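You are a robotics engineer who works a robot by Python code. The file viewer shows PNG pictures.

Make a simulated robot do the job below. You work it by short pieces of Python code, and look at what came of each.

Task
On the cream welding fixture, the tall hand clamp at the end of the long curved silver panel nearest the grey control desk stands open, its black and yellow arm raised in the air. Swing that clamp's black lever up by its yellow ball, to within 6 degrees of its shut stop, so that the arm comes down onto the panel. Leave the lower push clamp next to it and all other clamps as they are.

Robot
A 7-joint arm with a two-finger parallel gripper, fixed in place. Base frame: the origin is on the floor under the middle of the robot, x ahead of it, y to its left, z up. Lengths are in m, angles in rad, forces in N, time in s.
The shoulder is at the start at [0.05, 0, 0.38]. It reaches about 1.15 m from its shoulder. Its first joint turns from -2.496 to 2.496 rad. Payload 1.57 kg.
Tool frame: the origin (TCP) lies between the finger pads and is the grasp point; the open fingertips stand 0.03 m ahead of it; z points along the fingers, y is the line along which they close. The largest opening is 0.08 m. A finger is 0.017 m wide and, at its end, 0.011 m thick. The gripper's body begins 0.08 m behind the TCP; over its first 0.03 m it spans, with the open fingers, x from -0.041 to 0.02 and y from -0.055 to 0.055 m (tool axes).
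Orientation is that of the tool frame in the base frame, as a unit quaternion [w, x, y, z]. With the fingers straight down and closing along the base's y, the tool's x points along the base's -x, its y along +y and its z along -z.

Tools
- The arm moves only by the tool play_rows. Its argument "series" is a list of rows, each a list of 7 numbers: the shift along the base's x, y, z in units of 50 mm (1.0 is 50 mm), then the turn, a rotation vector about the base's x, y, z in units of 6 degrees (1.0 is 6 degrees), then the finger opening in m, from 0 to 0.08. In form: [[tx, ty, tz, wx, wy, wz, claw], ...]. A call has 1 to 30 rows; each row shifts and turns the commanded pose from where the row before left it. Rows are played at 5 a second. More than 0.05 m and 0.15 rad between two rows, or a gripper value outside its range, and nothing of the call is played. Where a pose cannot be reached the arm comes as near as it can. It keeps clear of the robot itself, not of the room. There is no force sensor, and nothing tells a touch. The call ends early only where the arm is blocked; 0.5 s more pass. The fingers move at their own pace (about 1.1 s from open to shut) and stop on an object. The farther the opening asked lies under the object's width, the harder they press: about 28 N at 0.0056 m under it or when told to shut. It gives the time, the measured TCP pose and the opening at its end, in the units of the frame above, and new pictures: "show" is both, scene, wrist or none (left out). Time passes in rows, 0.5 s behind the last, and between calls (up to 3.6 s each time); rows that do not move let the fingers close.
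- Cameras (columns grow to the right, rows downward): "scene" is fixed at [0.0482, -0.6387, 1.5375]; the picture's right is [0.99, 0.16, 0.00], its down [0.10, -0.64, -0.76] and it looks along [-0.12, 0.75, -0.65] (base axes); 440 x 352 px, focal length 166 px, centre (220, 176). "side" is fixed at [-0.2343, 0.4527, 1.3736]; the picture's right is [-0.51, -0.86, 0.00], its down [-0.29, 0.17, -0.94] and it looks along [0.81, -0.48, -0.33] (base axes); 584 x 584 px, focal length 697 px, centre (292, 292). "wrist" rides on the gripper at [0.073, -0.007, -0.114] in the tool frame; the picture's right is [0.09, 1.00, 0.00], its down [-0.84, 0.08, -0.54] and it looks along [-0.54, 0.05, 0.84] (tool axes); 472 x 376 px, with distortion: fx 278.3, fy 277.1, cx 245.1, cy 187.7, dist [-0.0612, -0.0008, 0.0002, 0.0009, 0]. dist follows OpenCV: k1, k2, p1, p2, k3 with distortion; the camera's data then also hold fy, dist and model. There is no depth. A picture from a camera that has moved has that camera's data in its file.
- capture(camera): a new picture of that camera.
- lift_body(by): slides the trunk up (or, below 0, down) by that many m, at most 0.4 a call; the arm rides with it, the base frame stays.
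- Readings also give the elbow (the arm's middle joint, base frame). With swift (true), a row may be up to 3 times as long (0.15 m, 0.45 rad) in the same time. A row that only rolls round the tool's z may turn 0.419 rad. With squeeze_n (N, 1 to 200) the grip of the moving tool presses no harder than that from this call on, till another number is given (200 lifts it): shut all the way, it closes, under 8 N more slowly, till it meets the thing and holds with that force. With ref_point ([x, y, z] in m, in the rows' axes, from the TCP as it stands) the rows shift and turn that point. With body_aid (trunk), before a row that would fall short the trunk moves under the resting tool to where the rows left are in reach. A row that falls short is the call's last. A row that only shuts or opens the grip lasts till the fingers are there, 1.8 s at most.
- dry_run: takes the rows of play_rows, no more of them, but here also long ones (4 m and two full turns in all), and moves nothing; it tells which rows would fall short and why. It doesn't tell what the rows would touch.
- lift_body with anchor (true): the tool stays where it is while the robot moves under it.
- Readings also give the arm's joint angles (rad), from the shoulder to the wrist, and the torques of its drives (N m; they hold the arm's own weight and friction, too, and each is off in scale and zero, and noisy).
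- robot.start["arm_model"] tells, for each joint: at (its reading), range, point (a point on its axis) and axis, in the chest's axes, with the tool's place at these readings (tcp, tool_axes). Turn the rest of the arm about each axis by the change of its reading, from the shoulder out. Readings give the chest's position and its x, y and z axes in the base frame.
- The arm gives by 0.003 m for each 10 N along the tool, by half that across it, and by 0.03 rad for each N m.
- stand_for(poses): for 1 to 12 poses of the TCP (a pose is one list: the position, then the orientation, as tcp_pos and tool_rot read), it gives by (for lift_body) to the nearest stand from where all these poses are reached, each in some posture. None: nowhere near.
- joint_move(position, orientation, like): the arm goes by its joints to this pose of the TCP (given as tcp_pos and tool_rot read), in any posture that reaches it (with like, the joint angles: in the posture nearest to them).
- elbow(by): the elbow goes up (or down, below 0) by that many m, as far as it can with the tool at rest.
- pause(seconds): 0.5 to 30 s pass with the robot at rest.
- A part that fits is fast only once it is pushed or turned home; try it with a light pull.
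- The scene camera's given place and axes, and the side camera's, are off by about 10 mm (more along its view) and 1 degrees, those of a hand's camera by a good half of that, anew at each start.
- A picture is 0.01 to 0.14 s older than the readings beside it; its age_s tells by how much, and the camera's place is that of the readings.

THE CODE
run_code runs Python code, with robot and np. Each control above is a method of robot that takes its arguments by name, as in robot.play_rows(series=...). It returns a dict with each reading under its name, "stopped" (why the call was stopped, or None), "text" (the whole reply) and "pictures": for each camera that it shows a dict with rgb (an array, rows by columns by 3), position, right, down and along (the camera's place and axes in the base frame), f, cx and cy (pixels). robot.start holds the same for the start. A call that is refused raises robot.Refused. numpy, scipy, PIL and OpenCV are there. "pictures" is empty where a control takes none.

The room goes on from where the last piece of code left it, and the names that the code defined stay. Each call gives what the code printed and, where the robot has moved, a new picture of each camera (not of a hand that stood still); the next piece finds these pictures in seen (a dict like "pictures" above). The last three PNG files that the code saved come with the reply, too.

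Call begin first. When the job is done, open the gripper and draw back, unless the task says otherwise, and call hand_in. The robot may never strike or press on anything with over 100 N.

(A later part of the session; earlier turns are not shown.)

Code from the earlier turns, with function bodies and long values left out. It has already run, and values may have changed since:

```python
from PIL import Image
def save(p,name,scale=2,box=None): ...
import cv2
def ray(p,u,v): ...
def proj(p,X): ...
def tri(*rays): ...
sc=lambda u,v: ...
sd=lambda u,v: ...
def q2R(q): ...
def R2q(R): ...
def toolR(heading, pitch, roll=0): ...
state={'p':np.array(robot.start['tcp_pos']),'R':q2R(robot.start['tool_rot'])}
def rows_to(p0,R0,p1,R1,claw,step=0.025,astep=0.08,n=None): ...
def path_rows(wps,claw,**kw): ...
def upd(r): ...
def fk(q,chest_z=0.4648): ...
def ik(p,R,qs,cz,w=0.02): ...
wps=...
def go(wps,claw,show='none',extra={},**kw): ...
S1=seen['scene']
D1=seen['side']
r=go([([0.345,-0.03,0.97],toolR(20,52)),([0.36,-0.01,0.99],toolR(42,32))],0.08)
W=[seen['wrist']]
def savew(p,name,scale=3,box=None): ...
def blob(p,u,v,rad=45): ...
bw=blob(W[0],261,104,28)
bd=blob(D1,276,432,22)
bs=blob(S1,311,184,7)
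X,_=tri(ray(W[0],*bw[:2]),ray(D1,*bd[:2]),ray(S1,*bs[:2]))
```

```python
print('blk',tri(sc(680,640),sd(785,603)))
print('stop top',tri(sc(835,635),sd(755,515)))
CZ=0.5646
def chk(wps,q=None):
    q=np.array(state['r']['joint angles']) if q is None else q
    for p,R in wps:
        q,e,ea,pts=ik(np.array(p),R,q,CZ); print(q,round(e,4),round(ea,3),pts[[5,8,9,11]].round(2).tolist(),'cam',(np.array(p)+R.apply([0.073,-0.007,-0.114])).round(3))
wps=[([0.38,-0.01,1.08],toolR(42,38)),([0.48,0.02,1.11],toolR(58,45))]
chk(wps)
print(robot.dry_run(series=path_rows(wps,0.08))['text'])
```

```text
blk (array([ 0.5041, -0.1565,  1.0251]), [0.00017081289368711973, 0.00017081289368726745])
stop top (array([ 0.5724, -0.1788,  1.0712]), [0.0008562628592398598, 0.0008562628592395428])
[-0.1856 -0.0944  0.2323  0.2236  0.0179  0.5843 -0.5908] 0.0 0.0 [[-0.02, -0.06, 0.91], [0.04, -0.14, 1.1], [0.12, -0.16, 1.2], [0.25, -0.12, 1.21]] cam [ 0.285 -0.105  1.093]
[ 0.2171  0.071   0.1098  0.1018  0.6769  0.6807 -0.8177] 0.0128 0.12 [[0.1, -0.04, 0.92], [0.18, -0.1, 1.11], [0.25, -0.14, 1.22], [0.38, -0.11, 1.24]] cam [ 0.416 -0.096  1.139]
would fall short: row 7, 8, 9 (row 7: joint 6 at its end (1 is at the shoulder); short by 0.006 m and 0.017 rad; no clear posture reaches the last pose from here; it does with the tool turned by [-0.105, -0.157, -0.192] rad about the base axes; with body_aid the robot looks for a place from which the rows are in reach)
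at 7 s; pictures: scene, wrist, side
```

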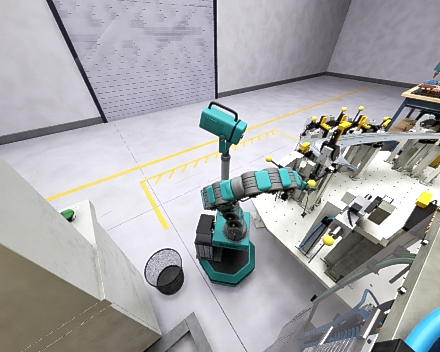

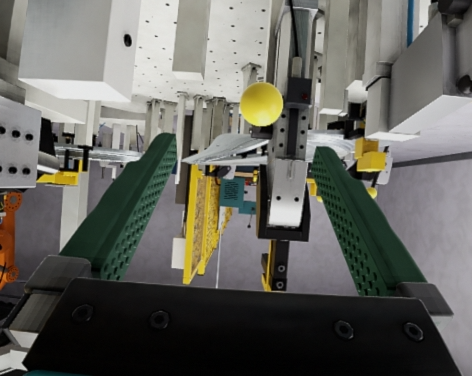

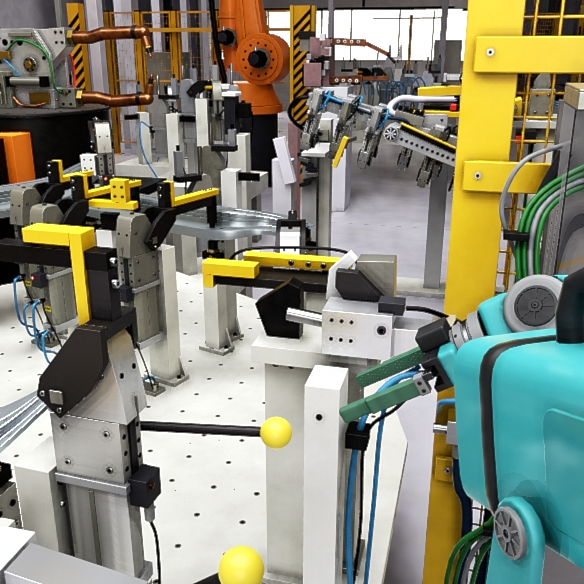

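```python
wps=[([0.38,-0.01,1.08],toolR(42,38)),([0.51,0.03,1.10],toolR(58,33))]
chk(wps)
d=robot.dry_run(series=path_rows(wps,0.08));print(d['text'])
if 'every row' in d['text']:
    r=go(wps[:1],0.08,show='wrist');W.append(r['pictures']['wrist'])
    r=go(wps[1:],0.08,show='wrist');W.append(r['pictures']['wrist'])
    savew(W[1],'a.png',2.5);savew(W[2],'b.png',2.5)
```

```text
[-0.1856 -0.0944  0.2323  0.2236  0.0179  0.5843 -0.5908] 0.0 0.0 [[-0.02, -0.06, 0.91], [0.04, -0.14, 1.1], [0.12, -0.16, 1.2], [0.25, -0.12, 1.21]] cam [ 0.285 -0.105  1.093]
[-0.1933  0.0856  0.2414  0.0593  0.4197  0.676  -0.7849] 0.0001 0.0 [[0.13, -0.04, 0.91], [0.22, -0.12, 1.08], [0.29, -0.17, 1.19], [0.41, -0.12, 1.22]] cam [ 0.444 -0.089  1.101]
every row is in reach
t: 8.2
tcp_pos: [0.3817, -0.0105, 1.0791]
tool_rot: [0.41, -0.321, 0.839, 0.156]
grip_width: 0.0798
joint angles: [-0.152, -0.091, 0.229, 0.223, 0.049, 0.586, -0.606]
joint torques: [0.13, -1.53, -4.38, -4.81, 0.98, -0.35, 0.09]
elbow: [0.0361, -0.1345, 1.0958]
joints allow a turn about the tool's z of: [4.014, -3.142]
trunk travel left (down, up): [-0.2, 0.01]
chest position: [-0.0008, 0.0008, 0.5646]
chest axes: [[1.0, 0.0, 0.0003], [0.0, 1.0, -0.0002], [-0.0003, 0.0002, 1.0]]
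t: 10.3
tcp_pos: [0.5087, 0.0311, 1.1008]
tool_rot: [0.417, -0.426, 0.769, 0.233]
grip_width: 0.0798
joint angles: [-0.384, 0.079, 0.281, 0.028, 0.26, 0.693, -0.763]
joint torques: [-0.09, -9.05, -6.97, -4.07, 1.12, -0.59, 0.11]
elbow: [0.2241, -0.116, 1.0785]
joints allow a turn about the tool's z of: [3.665, -2.094]
trunk travel left (down, up): [-0.2, 0.01]
chest position: [0.0007, -0.0007, 0.5637]
chest axes: [[1.0, 0.0, -0.0011], [0.0, 1.0, -0.0004], [0.0011, 0.0004, 1.0]]
at 10 s; pictures: scene, wrist, side, a.png, b.png
```

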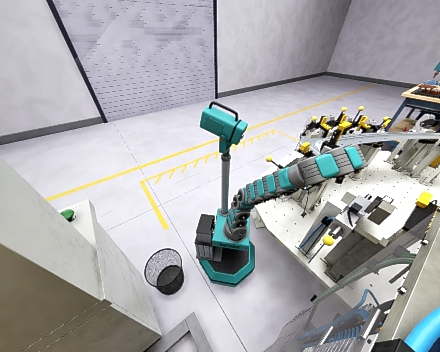

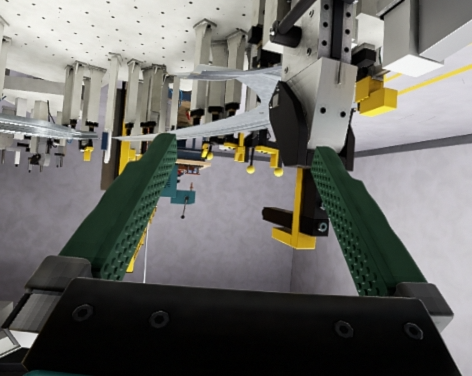

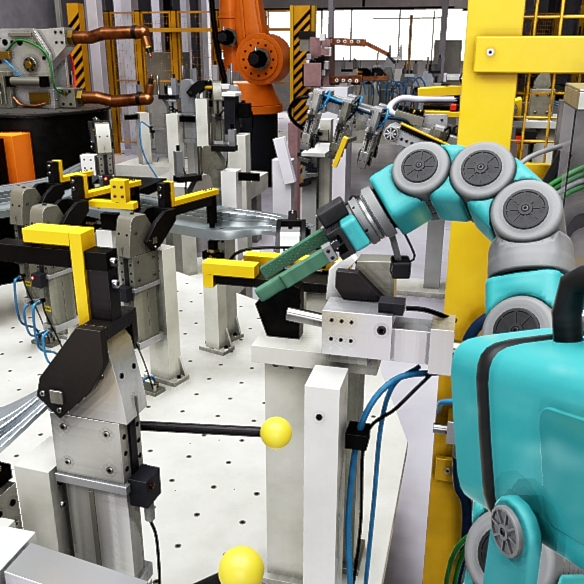

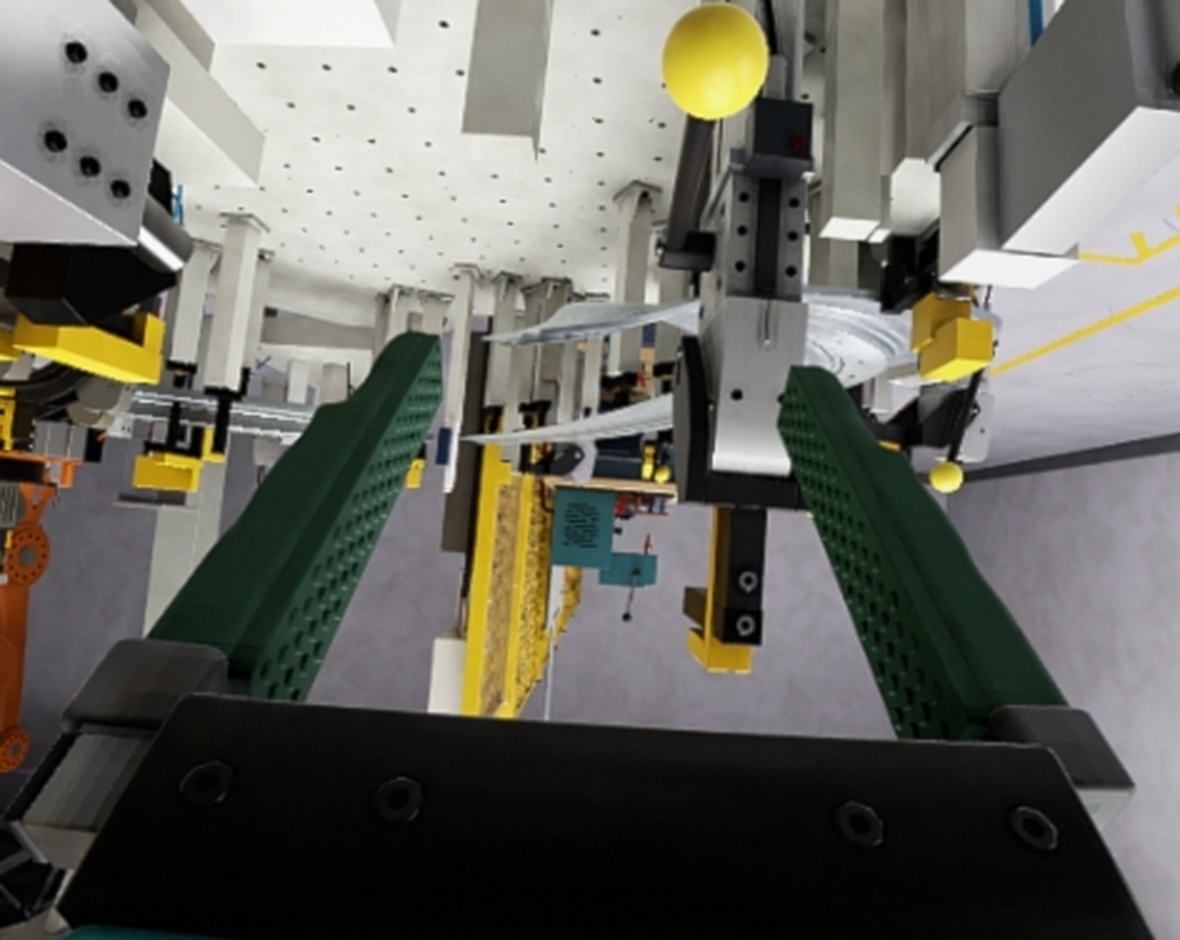

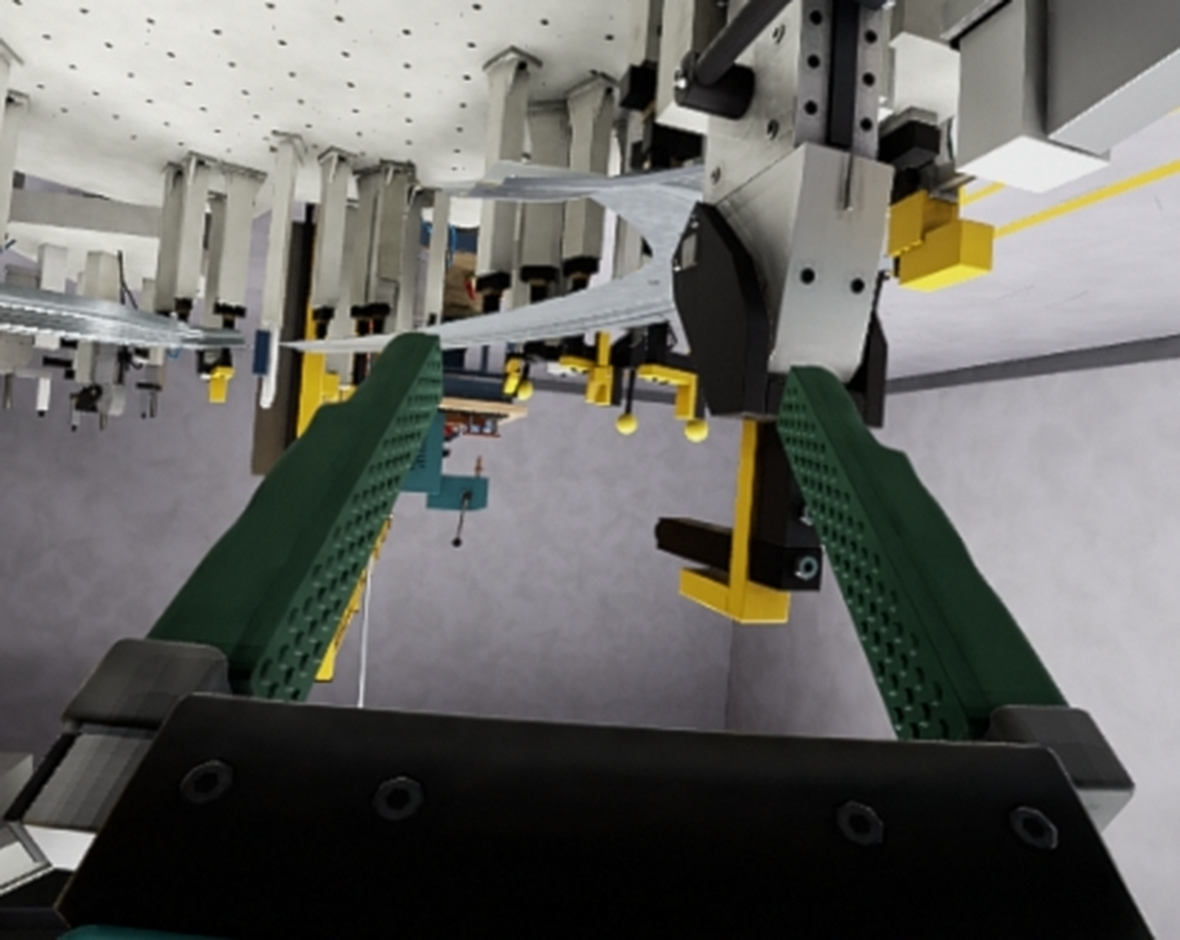

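```python
from PIL import ImageDraw
def grid(p,name,box,scale,step=10,pts=None):
    im=Image.fromarray(p['rgb']).crop(box); 
    a=np.asarray(im).astype(float)/255; im=Image.fromarray((a**0.7*255).astype(np.uint8))
    im=im.resize((int(im.width*scale),int(im.height*scale)),Image.BICUBIC)
    d=ImageDraw.Draw(im)
    for x in range((box[0]//step+1)*step,box[2],step):
        d.line([((x-box[0])*scale,0),((x-box[0])*scale,8)],fill=(255,0,0)); d.text(((x-box[0])*scale+2,8),str(x),fill=(255,0,0))
    for y in range((box[1]//step+1)*step,box[3],step):
        d.line([(0,(y-box[1])*scale),(8,(y-box[1])*scale)],fill=(255,0,0)); d.text((10,(y-box[1])*scale-5),str(y),fill=(255,0,0))
    if pts is not None:
        for X in pts:
            u,v=proj(p,X);u=(u-box[0])*scale;v=(v-box[1])*scale
            d.ellipse([u-3,v-3,u+3,v+3],outline=(255,0,255),fill=(0,255,0))
    im.save(name)
grid(W[0],'a.png',(230,90,330,250),7)
grid(W[1],'b.png',(240,50,340,210),7)
grid(W[2],'c.png',(250,0,370,180),7)
```

```text
at 10 s; pictures: a.png, b.png, c.png
```

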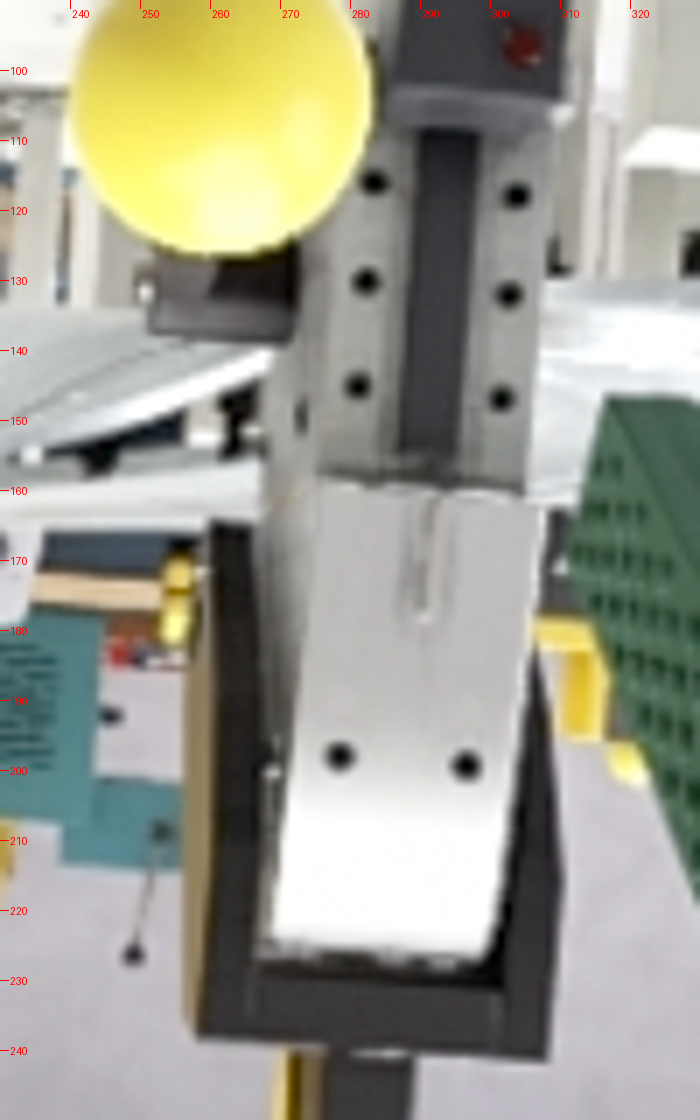

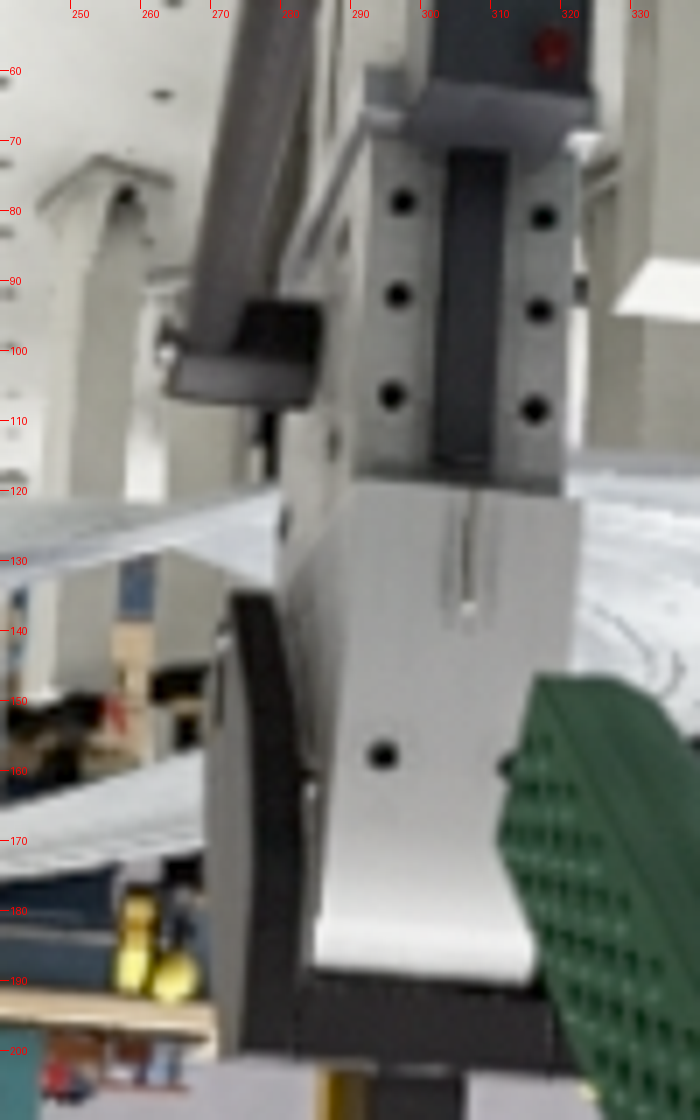

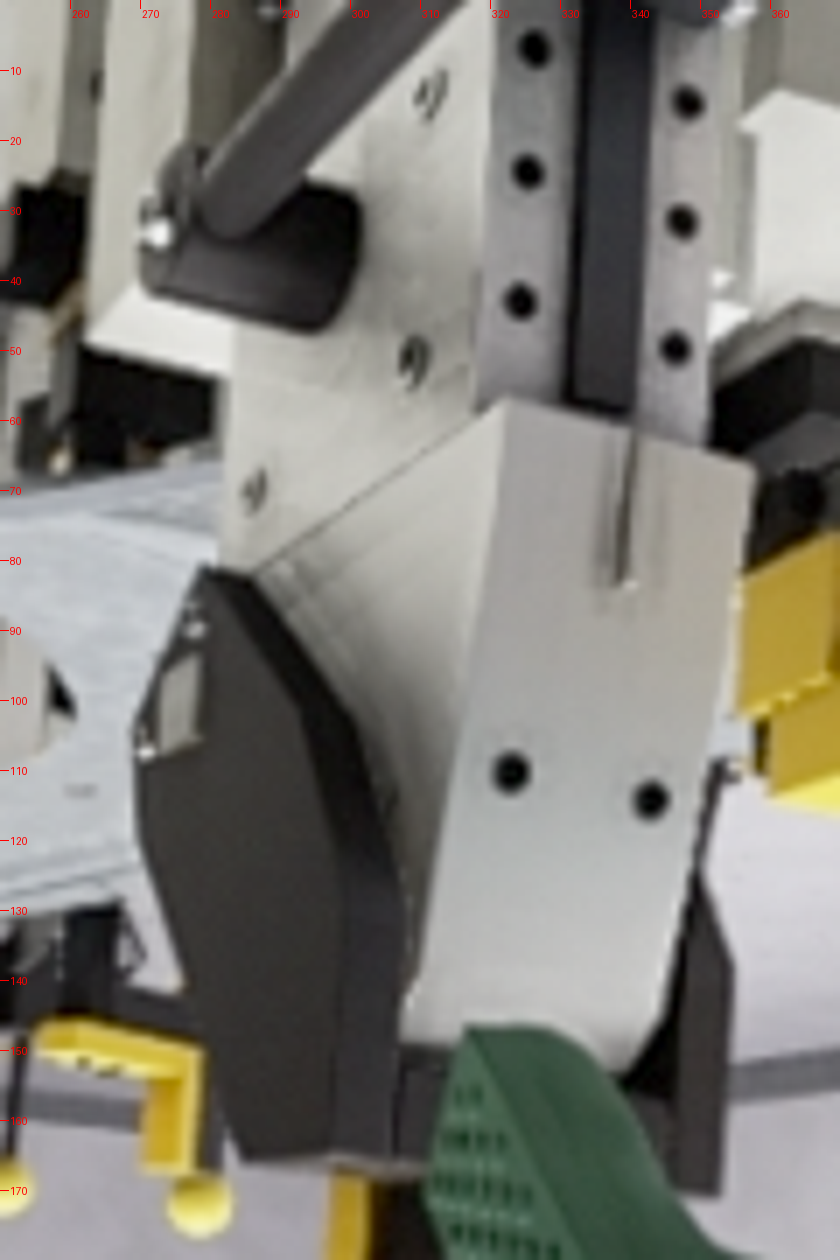

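```python
o0=(230,90);o1=(240,50);o2=(250,0)
def w(i,u,v):
    o=(o0,o1,o2)[i]; return ray(W[i],o[0]+u/7,o[1]+v/7)
feat={'h1L':[(374,182),(402,201),(535,48)],'h1R':[(517,196),(543,216),(688,102)],
'h2L':[(366,281),(398,295),(528,172)],'h2R':[(509,294),(540,311),(682,221)],
'h3L':[(358,386),(392,395),(520,301)],'h3R':[(501,399),(535,410),(675,348)],
'tL':[(340,756),(384,755),(511,773)],'tR':[(466,765),(513,767),(651,800)],
'screw':[(143,281),(166,342),(160,218)],
'hubbase':[(297,288),(320,352),(330,255)],
'cheekcorner':[(210,523),(232,595),(203,568)],
'cheektop':[(197,1035),(243,1055),(333,1158)]}
F={}
for k,v in feat.items():
    X,e=tri(*[w(i,*uv) for i,uv in enumerate(v)]);F[k]=X;print(k,X,np.round(e,4))
b1=blob(W[1],286,24,28);print(b1)
print('ball',tri(ray(W[0],*bw[:2]),ray(W[1],*b1[:2])))
for a in ('h1','h2','h3','t'):
    d=F[a+'R']-F[a+'L'];print(a,d,np.degrees(np.arctan2(d[1],d[0]))-90)
for k,uv in {'tR':(487,702),'tL':(535,663),'h3R':(497,945),'h1R':(508,1074)}.items():
    print(k,proj(D1,F[k]),uv[0]/4,200+uv[1]/4)
```

```text
h1L [0.5264 0.2295 0.8798] [0.0005 0.0006 0.0005]
h1R [0.5052 0.2532 0.8797] [0.0006 0.0007 0.0006]
h2L [0.5267 0.2301 0.9016] [0.0005 0.0007 0.0004]
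h2R [0.5055 0.2538 0.9015] [0.0005 0.0008 0.0006]
h3L [0.5268 0.23   0.9246] [0.0004 0.0006 0.0006]
h3R [0.5056 0.2538 0.9246] [0.0005 0.0007 0.0006]
tL [0.5236 0.2301 1.0053] [0.0004 0.0005 0.0004]
tR [0.5048 0.2507 1.0053] [0.0004 0.0006 0.0005]
screw [0.5943 0.2297 0.896 ] [0.0004 0.0006 0.0004]
hubbase [0.5713 0.2597 0.8931] [0.001  0.0013 0.0017]
cheekcorner [0.5941 0.2602 0.9516] [0.0004 0.0007 0.0009]
cheektop [0.5456 0.2168 1.0705] [0.001  0.0006 0.0005]
(np.float64(285.92464114832535), np.float64(24.83791866028708), np.float64(23.06976657227589))
ball (array([0.4346, 0.0799, 0.9159]), [0.00036977566235797313, 0.00036977566235793654])
h1 [-0.0212  0.0237 -0.0001] 41.736961164643986
h2 [-0.0212  0.0237 -0.0001] 41.769887870508995
h3 [-0.0212  0.0238  0.    ] 41.70376685626957
t [-0.0187  0.0206 -0.    ] 42.358288591623364
tR [117.6915 378.3337] 121.75 375.5
tL [129.5371 368.4289] 133.75 365.75
h3R [120.521  438.7302] 124.25 436.25
h1R [124.0397 470.4636] 127.0 468.5
at 10 s; pictures: none, as the robot has not moved
```

```python
hd=np.radians(41.8);fv=np.array([np.cos(hd),np.sin(hd),0]);lv=np.array([-np.sin(hd),np.cos(hd),0]);zv=np.array([0,0,1.])
B=np.array([fv,lv,zv])
for k in F: print(k,B@F[k])
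grid(W[0],'a.png',(335,120,405,215),11)
grid(W[1],'b.png',(345,110,415,205),11)
grid(W[2],'c.png',(190,100,300,190),10)
```

```text
h1L [ 0.5454 -0.1798  0.8798]
h1R [ 0.5454 -0.1479  0.8797]
h2L [ 0.546  -0.1795  0.9016]
h2R [ 0.546  -0.1477  0.9015]
h3L [ 0.546  -0.1796  0.9246]
h3R [ 0.5461 -0.1478  0.9246]
tL [ 0.5437 -0.1774  1.0053]
tR [ 0.5434 -0.1496  1.0053]
screw [ 0.5962 -0.2249  0.896 ]
hubbase [ 0.5989 -0.1872  0.8931]
cheekcorner [ 0.6163 -0.202   0.9516]
cheektop [ 0.5513 -0.202   1.0705]
at 10 s; pictures: a.png, b.png, c.png
```

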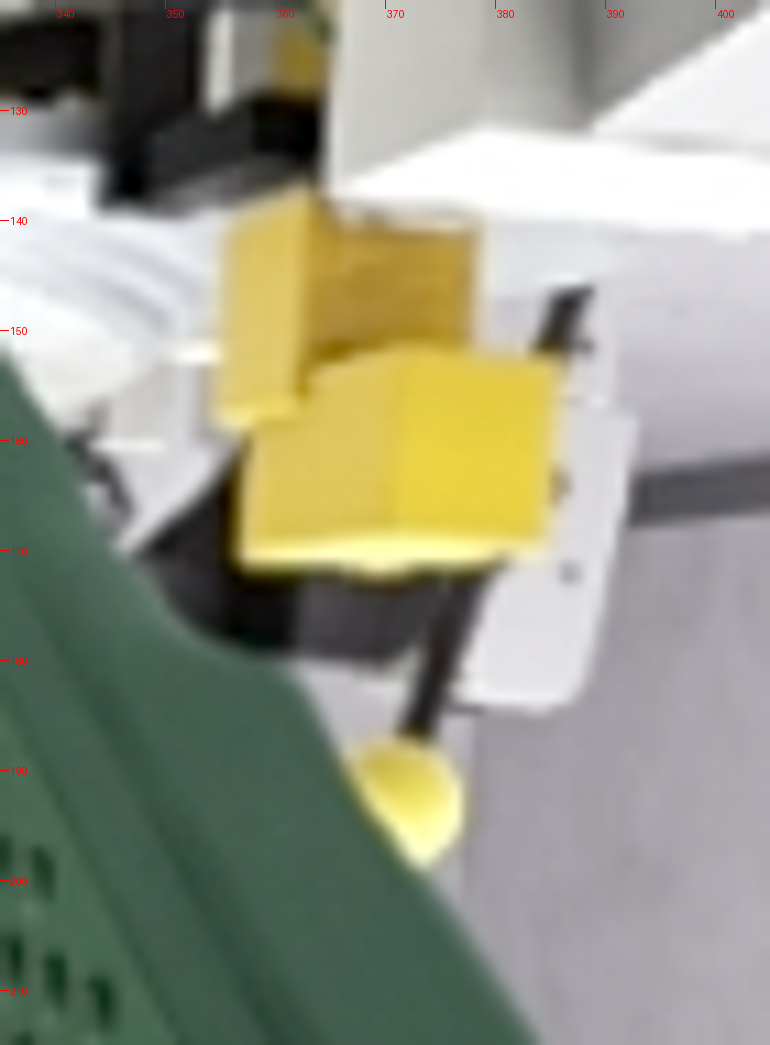

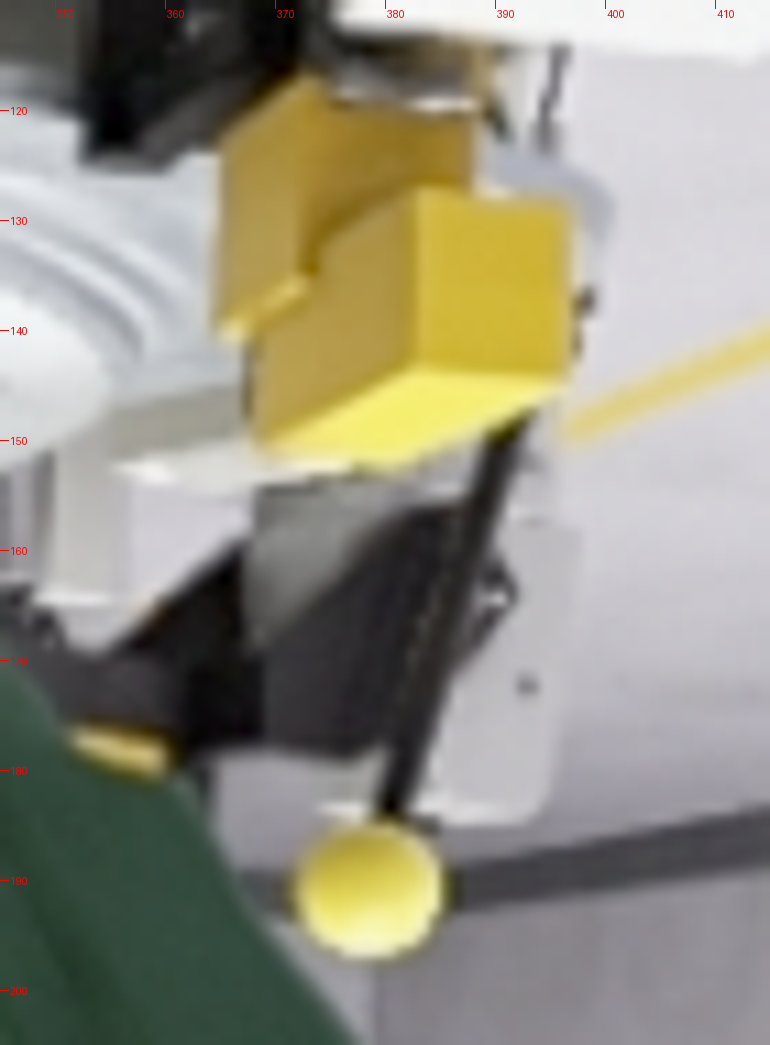

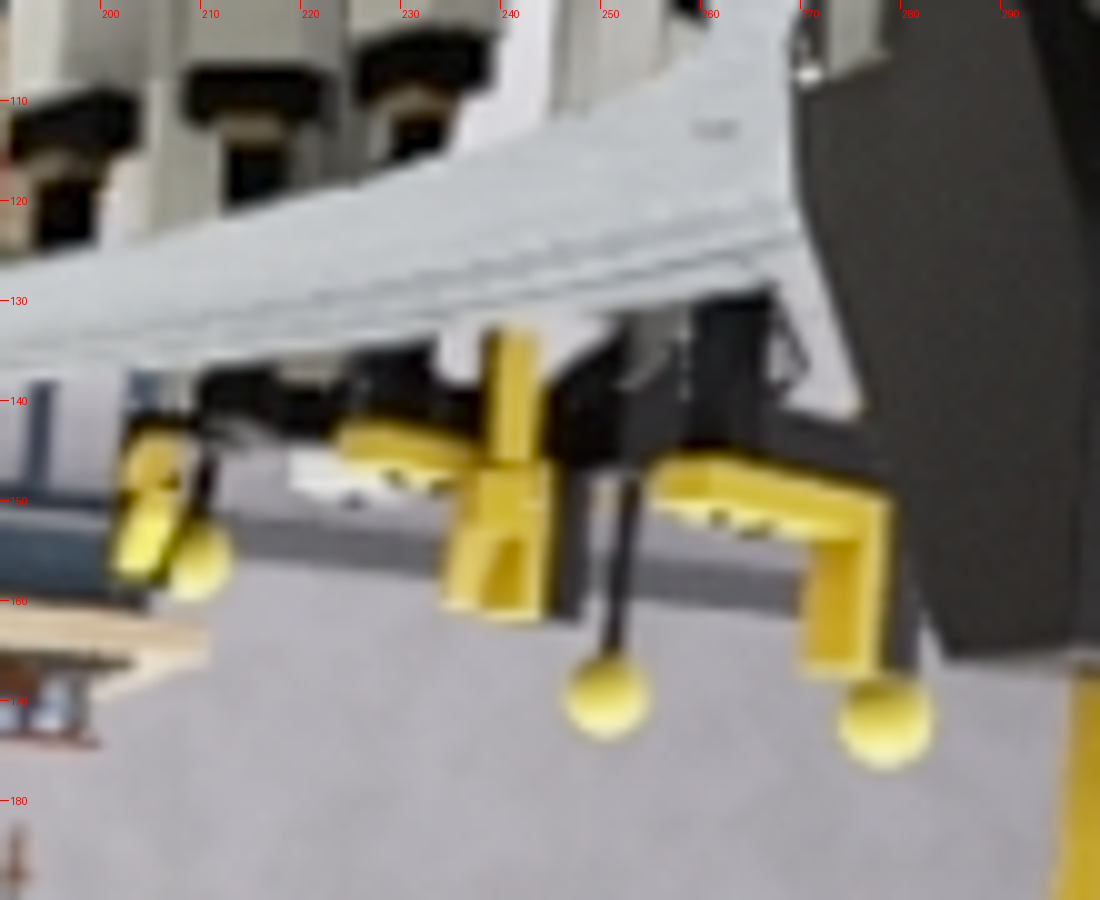

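```python
ball=np.array([0.4346,0.0799,0.9159]); bf=B@ball
hub=np.array([0.597,bf[1],0.895])
L=np.hypot(hub[0]-bf[0],hub[2]-bf[2]); a0=np.degrees(np.arctan2(bf[2]-hub[2],hub[0]-bf[0]));print(L,a0)
def arc(a,hub_=None,L_=None):
    h=hub if hub_ is None else hub_; l=L if L_ is None else L_
    a=np.radians(a); return B.T@np.array([h[0]-l*np.cos(a),h[1],h[2]+l*np.sin(a)])
def pit(a): return 15+(a-a0)/95*10
Rg=toolR(41.8,15); zt=Rg.apply([0,0,1])
pre=ball-0.075*zt
wps=[([0.38,-0.01,1.08],toolR(42,32)),(pre+[-0.01,-0.01,0.05],toolR(41.8,20)),(pre,Rg),(ball,Rg)]+[(arc(a),toolR(41.8,pit(a))) for a in range(15,116,10)]
chk(wps)
print(robot.dry_run(series=path_rows(wps,0.08,step=0.049,astep=0.14))['text'])
```

```text
0.2207517823783765 5.432699108936744
[-0.0589 -0.1098  0.2516  0.2652  0.119   0.5347 -0.6604] 0.0 0.0 [[-0.04, -0.06, 0.9], [0.02, -0.14, 1.09], [0.11, -0.17, 1.18], [0.24, -0.13, 1.19]] cam [ 0.284 -0.106  1.079]
[ 0.2544 -0.1893  0.4347  0.4652  0.0828  0.3414 -0.8368] 0.0 0.0 [[-0.11, -0.05, 0.86], [-0.04, -0.16, 1.01], [0.09, -0.16, 1.06], [0.22, -0.11, 1.06]] cam [ 0.277 -0.072  0.956]
[ 0.518  -0.1809  0.5677  0.5439  0.0561  0.2792 -0.9915] 0.0 0.0 [[-0.11, -0.03, 0.84], [-0.04, -0.17, 0.96], [0.09, -0.16, 0.99], [0.23, -0.11, 0.99]] cam [ 0.289 -0.06   0.894]
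[ 0.2667 -0.1587  0.5032  0.5619  0.0706  0.1798 -0.9675] 0.0 0.0 [[-0.09, -0.06, 0.86], [0.03, -0.17, 0.98], [0.16, -0.13, 0.99], [0.28, -0.06, 0.97]] cam [ 0.343 -0.011  0.875]
[ 0.1019 -0.1622  0.4223  0.5192  0.1108  0.2024 -0.8765] 0.0 0.0 [[-0.08, -0.07, 0.87], [0.03, -0.16, 1.01], [0.16, -0.12, 1.02], [0.29, -0.05, 1.01]] cam [ 0.347 -0.007  0.913]
[-0.0427 -0.1533  0.3426  0.4753  0.152   0.2273 -0.7938] 0.0 0.0 [[-0.07, -0.08, 0.88], [0.04, -0.14, 1.03], [0.17, -0.11, 1.06], [0.3, -0.04, 1.05]] cam [0.357 0.001 0.952]
[-0.1533 -0.1341  0.2751  0.431   0.1876  0.254  -0.7225] 0.0 0.0 [[-0.05, -0.07, 0.89], [0.06, -0.13, 1.06], [0.18, -0.1, 1.09], [0.31, -0.03, 1.09]] cam [0.371 0.013 0.988]
[-0.2337 -0.1069  0.2214  0.3853  0.2162  0.2816 -0.6598] 0.0 0.0 [[-0.03, -0.07, 0.9], [0.08, -0.11, 1.07], [0.2, -0.08, 1.12], [0.33, -0.01, 1.12]] cam [0.389 0.029 1.02 ]
[-0.2907 -0.0739  0.1795  0.3384  0.2386  0.3094 -0.6036] 0.0 0.0 [[0.0, -0.05, 0.91], [0.11, -0.08, 1.09], [0.23, -0.06, 1.14], [0.35, 0.01, 1.15]] cam [0.41  0.049 1.047]
[-0.3304 -0.0367  0.1468  0.2904  0.2567  0.3368 -0.5521] 0.0 0.0 [[0.03, -0.04, 0.92], [0.14, -0.06, 1.1], [0.25, -0.03, 1.16], [0.38, 0.03, 1.17]] cam [0.435 0.071 1.068]
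[-0.3568  0.0037  0.1207  0.2414  0.2724  0.3636 -0.5041] 0.0 0.0 [[0.06, -0.02, 0.92], [0.17, -0.03, 1.1], [0.28, -0.01, 1.18], [0.41, 0.06, 1.19]] cam [0.461 0.094 1.084]
[-0.3724  0.0465  0.0991  0.1917  0.2872  0.3897 -0.4585] 0.0 0.0 [[0.09, -0.01, 0.92], [0.21, -0.0, 1.1], [0.31, 0.02, 1.18], [0.44, 0.08, 1.2]] cam [0.489 0.119 1.093]
[-0.379   0.091   0.0803  0.1414  0.302   0.4153 -0.4139] 0.0 0.0 [[0.13, 0.01, 0.91], [0.24, 0.02, 1.09], [0.34, 0.04, 1.18], [0.47, 0.11, 1.2]] cam [0.518 0.145 1.096]
[-0.3777  0.1369  0.063   0.0903  0.3165  0.4406 -0.3691] 0.0 0.0 [[0.16, 0.03, 0.9], [0.28, 0.05, 1.08], [0.38, 0.07, 1.18], [0.5, 0.14, 1.2]] cam [0.546 0.17  1.091]
[-0.3699  0.1843  0.0464  0.0376  0.3298  0.466  -0.3228] 0.0 0.0 [[0.19, 0.05, 0.89], [0.32, 0.07, 1.06], [0.41, 0.09, 1.16], [0.52, 0.16, 1.19]] cam [0.572 0.194 1.081]
every row is in reach
at 10 s; pictures: scene, wrist, side
```

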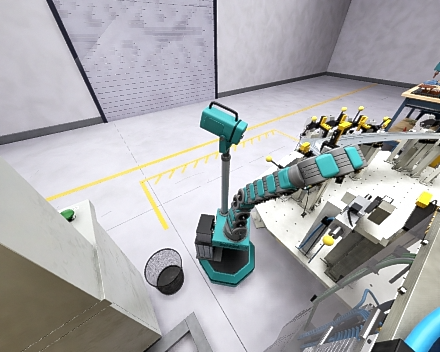

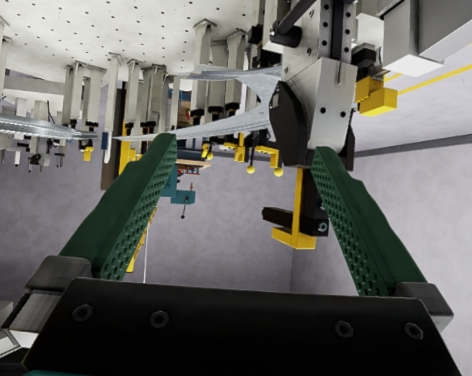

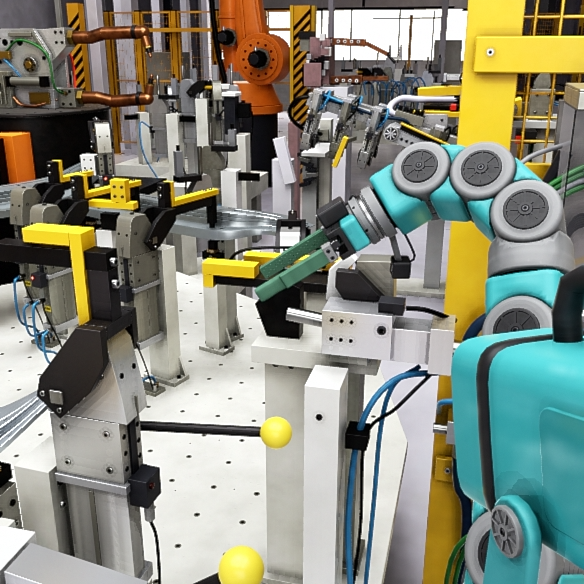

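```python
def pit(a): return 20+(a-a0)/95*7
Rg=toolR(41.8,20); zt=Rg.apply([0,0,1])
pre=ball-0.07*zt
r=go([([0.38,-0.01,1.08],toolR(42,32)),(pre+[-0.005,-0.005,0.05],toolR(41.8,23)),(pre,Rg)],0.08,show='wrist')
W.append(r['pictures']['wrist']);print(proj(W[-1],ball),blob(W[-1],*proj(W[-1],ball),50))
```

```text
t: 14.1
tcp_pos: [0.3853, 0.0362, 0.9408]
tool_rot: [0.536, -0.29, 0.767, 0.202]
grip_width: 0.0798
joint angles: [0.291, -0.194, 0.536, 0.513, -0.143, 0.288, -0.749]
joint torques: [0.81, -3.86, -2.9, -4.83, 0.83, -0.61, 0.06]
elbow: [-0.0223, -0.1769, 0.9787]
joints allow a turn about the tool's z of: [2.443, -2.443]
trunk travel left (down, up): [-0.2, 0.01]
chest position: [0.0002, 0.0003, 0.5655]
chest axes: [[1.0, 0.0, 0.0007], [0.0, 1.0, -0.0002], [-0.0007, 0.0003, 1.0]]
[243.1029 131.5875] (np.float64(235.2646906549314), np.float64(139.01126067822935), np.float64(35.06609602348091))
at 14 s; pictures: scene, wrist, side
```

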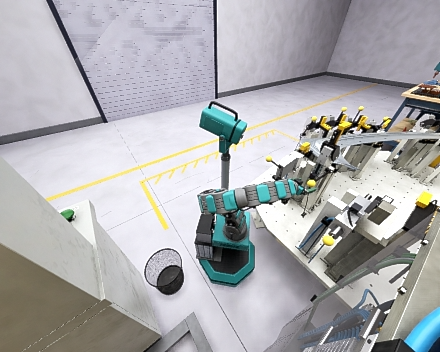

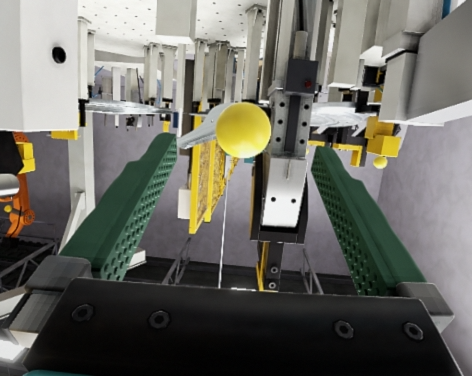

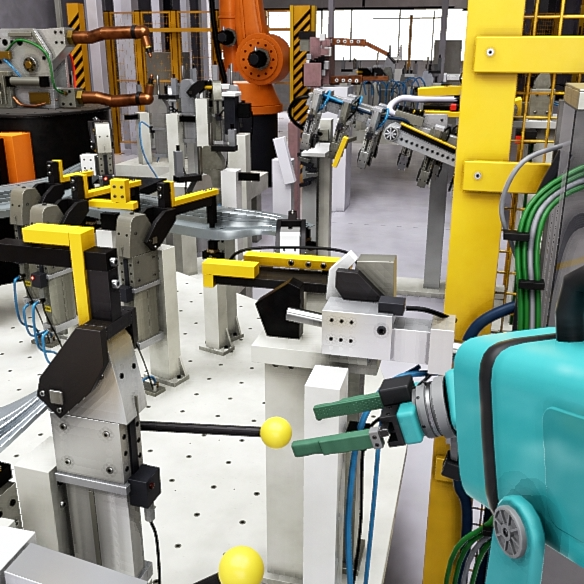

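```python
T=lambda v:state['p']+state['R'].apply(v)
pts=[T([x,y,z]) for x in (0.0085,-0.0085) for y in (0.04,-0.04) for z in (0.03,)]+[ball]
grid(W[-1],'a.png',(140,85,350,200),5,pts=pts)
r=go([(ball,Rg)],0.08,show='wrist',step=0.015)
W.append(r['pictures']['wrist'])
pts=[T([x,y,z]) for x in (0.0085,-0.0085) for y in (0.04,-0.04) for z in (0.03,)]+[ball,T([0,0,0])]
grid(W[-1],'b.png',(140,110,350,260),5,pts=pts)
dd=robot.capture(camera='side')['pictures']['side']
grid(dd,'c.png',(200,370,400,490),5,pts=pts)
```

```text
t: 15.5
tcp_pos: [0.4343, 0.0802, 0.9151]
tool_rot: [0.536, -0.291, 0.765, 0.207]
grip_width: 0.0798
joint angles: [0.145, -0.162, 0.485, 0.536, -0.12, 0.208, -0.745]
joint torques: [0.64, -4.33, -2.2, -3.83, 0.6, -0.54, -0.01]
elbow: [0.0336, -0.1712, 0.9884]
joints allow a turn about the tool's z of: [3.142, -2.618]
trunk travel left (down, up): [-0.2, 0.01]
chest position: [0.0003, 0.0004, 0.5655]
chest axes: [[1.0, 0.0, 0.0005], [0.0, 1.0, -0.0003], [-0.0005, 0.0003, 1.0]]
at 16 s; pictures: scene, wrist, side, a.png, b.png, c.png
```

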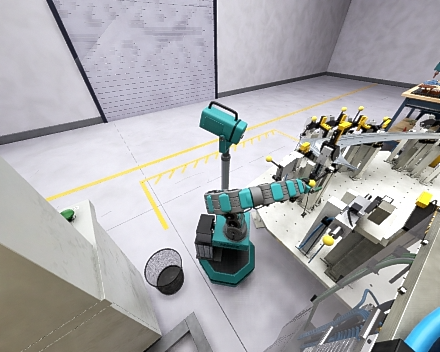

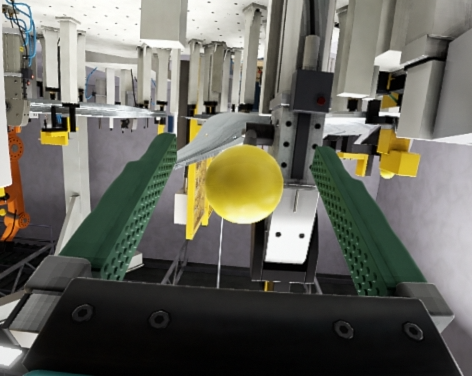

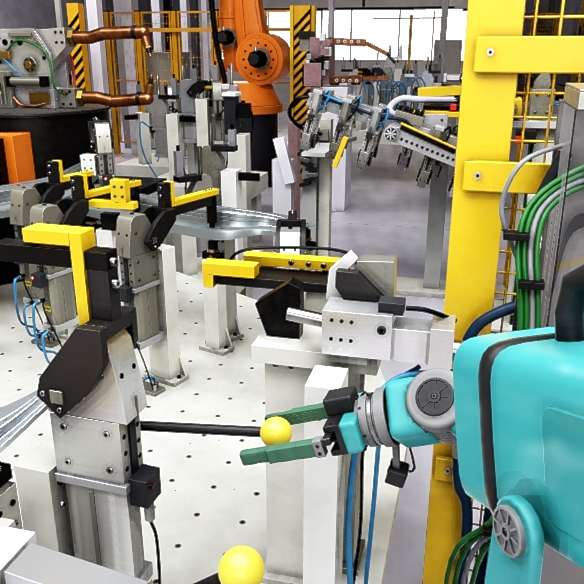

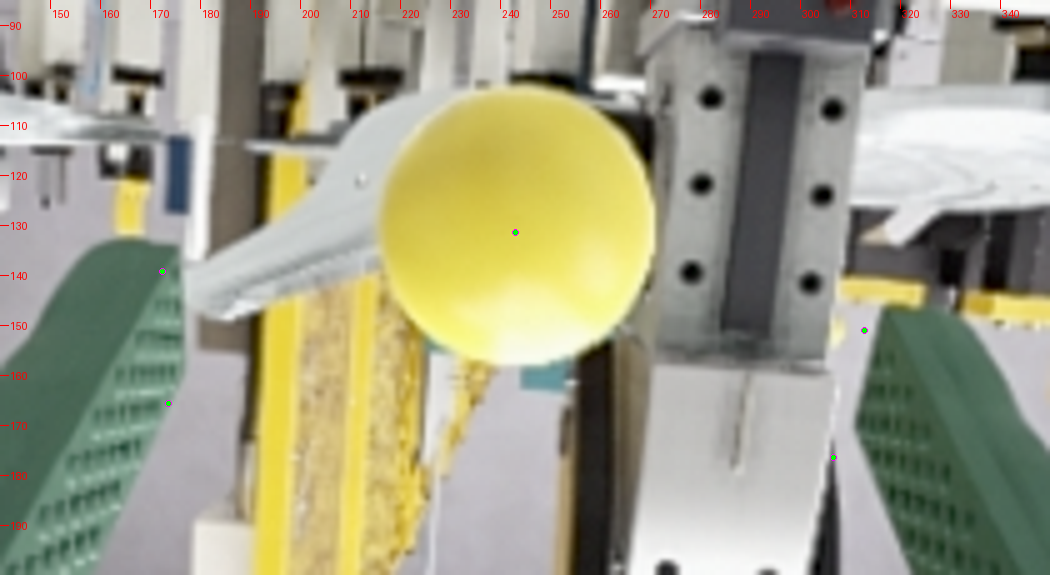

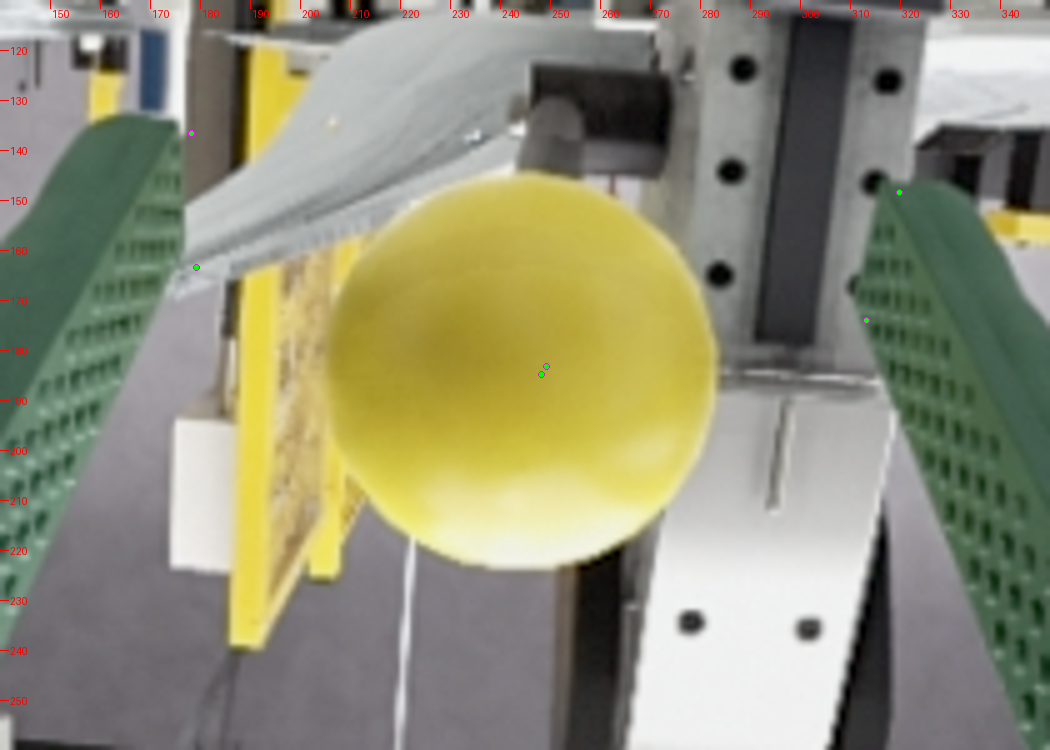

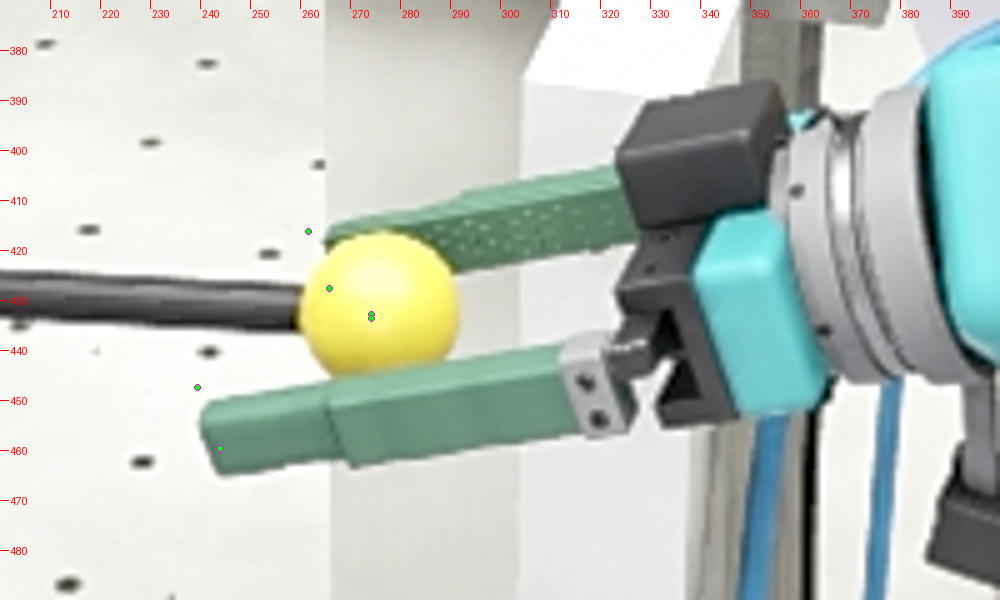

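```python
r=robot.play_rows(series=[[0,0,0.02,0,0,0,0.0]]+[[0,0,0,0,0,0,0.0]]*3,show='wrist');upd(r);print(r['text'])
Wg=r['pictures']['wrist']
def ang(p):
    b=B@np.array(p);return np.degrees(np.arctan2(b[2]-hub[2],hub[0]-b[0])),np.hypot(b[2]-hub[2],hub[0]-b[0]),b[1]
print(ang(state['p']))
if 0.03<r['grip_width']<0.045:
    r=go([(arc(a),toolR(41.8,pit(a))) for a in np.arange(8,26.1,3)],0.0,show='wrist')
    print(ang(state['p']))
    grid(Wg,'a.png',(140,110,350,260),4);grid(r['pictures']['wrist'],'b.png',(140,110,350,260),4)
```

```text
t: 17.0
tcp_pos: [0.435, 0.0792, 0.9162]
tool_rot: [0.537, -0.291, 0.765, 0.206]
grip_width: 0.0391
joint angles: [0.141, -0.162, 0.483, 0.534, -0.12, 0.208, -0.744]
joint torques: [0.1, -5.27, -2.51, -0.37, 0.82, 0.4, 0.08]
elbow: [0.0336, -0.1712, 0.9884]
joints allow a turn about the tool's z of: [3.142, -2.618]
trunk travel left (down, up): [-0.2, 0.01]
chest position: [0.0005, 0.0003, 0.5656]
chest axes: [[1.0, 0.0, 0.0003], [0.0, 1.0, -0.0002], [-0.0003, 0.0002, 1.0]]
(np.float64(5.5060110567393), np.float64(0.2209479921608415), np.float64(-0.2308999253836291))
t: 18.8
tcp_pos: [0.4492, 0.0915, 0.9912]
tool_rot: [0.523, -0.297, 0.773, 0.202]
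grip_width: 0.0391
joint angles: [-0.147, -0.148, 0.33, 0.445, 0.0, 0.267, -0.639]
joint torques: [-1.38, -7.78, -3.76, -7.97, 1.91, -2.5, -0.08]
elbow: [0.0519, -0.1451, 1.0383]
joints allow a turn about the tool's z of: [2.967, -3.316]
trunk travel left (down, up): [-0.2, 0.01]
chest position: [0.0005, -0.0, 0.5656]
chest axes: [[1.0, 0.0, 0.0001], [0.0, 1.0, 0.0004], [-0.0001, -0.0004, 1.0]]
(np.float64(25.560075448390016), np.float64(0.22296531962246852), np.float64(-0.2311953316650721))
at 19 s; pictures: scene, wrist, side, a.png, b.png
```

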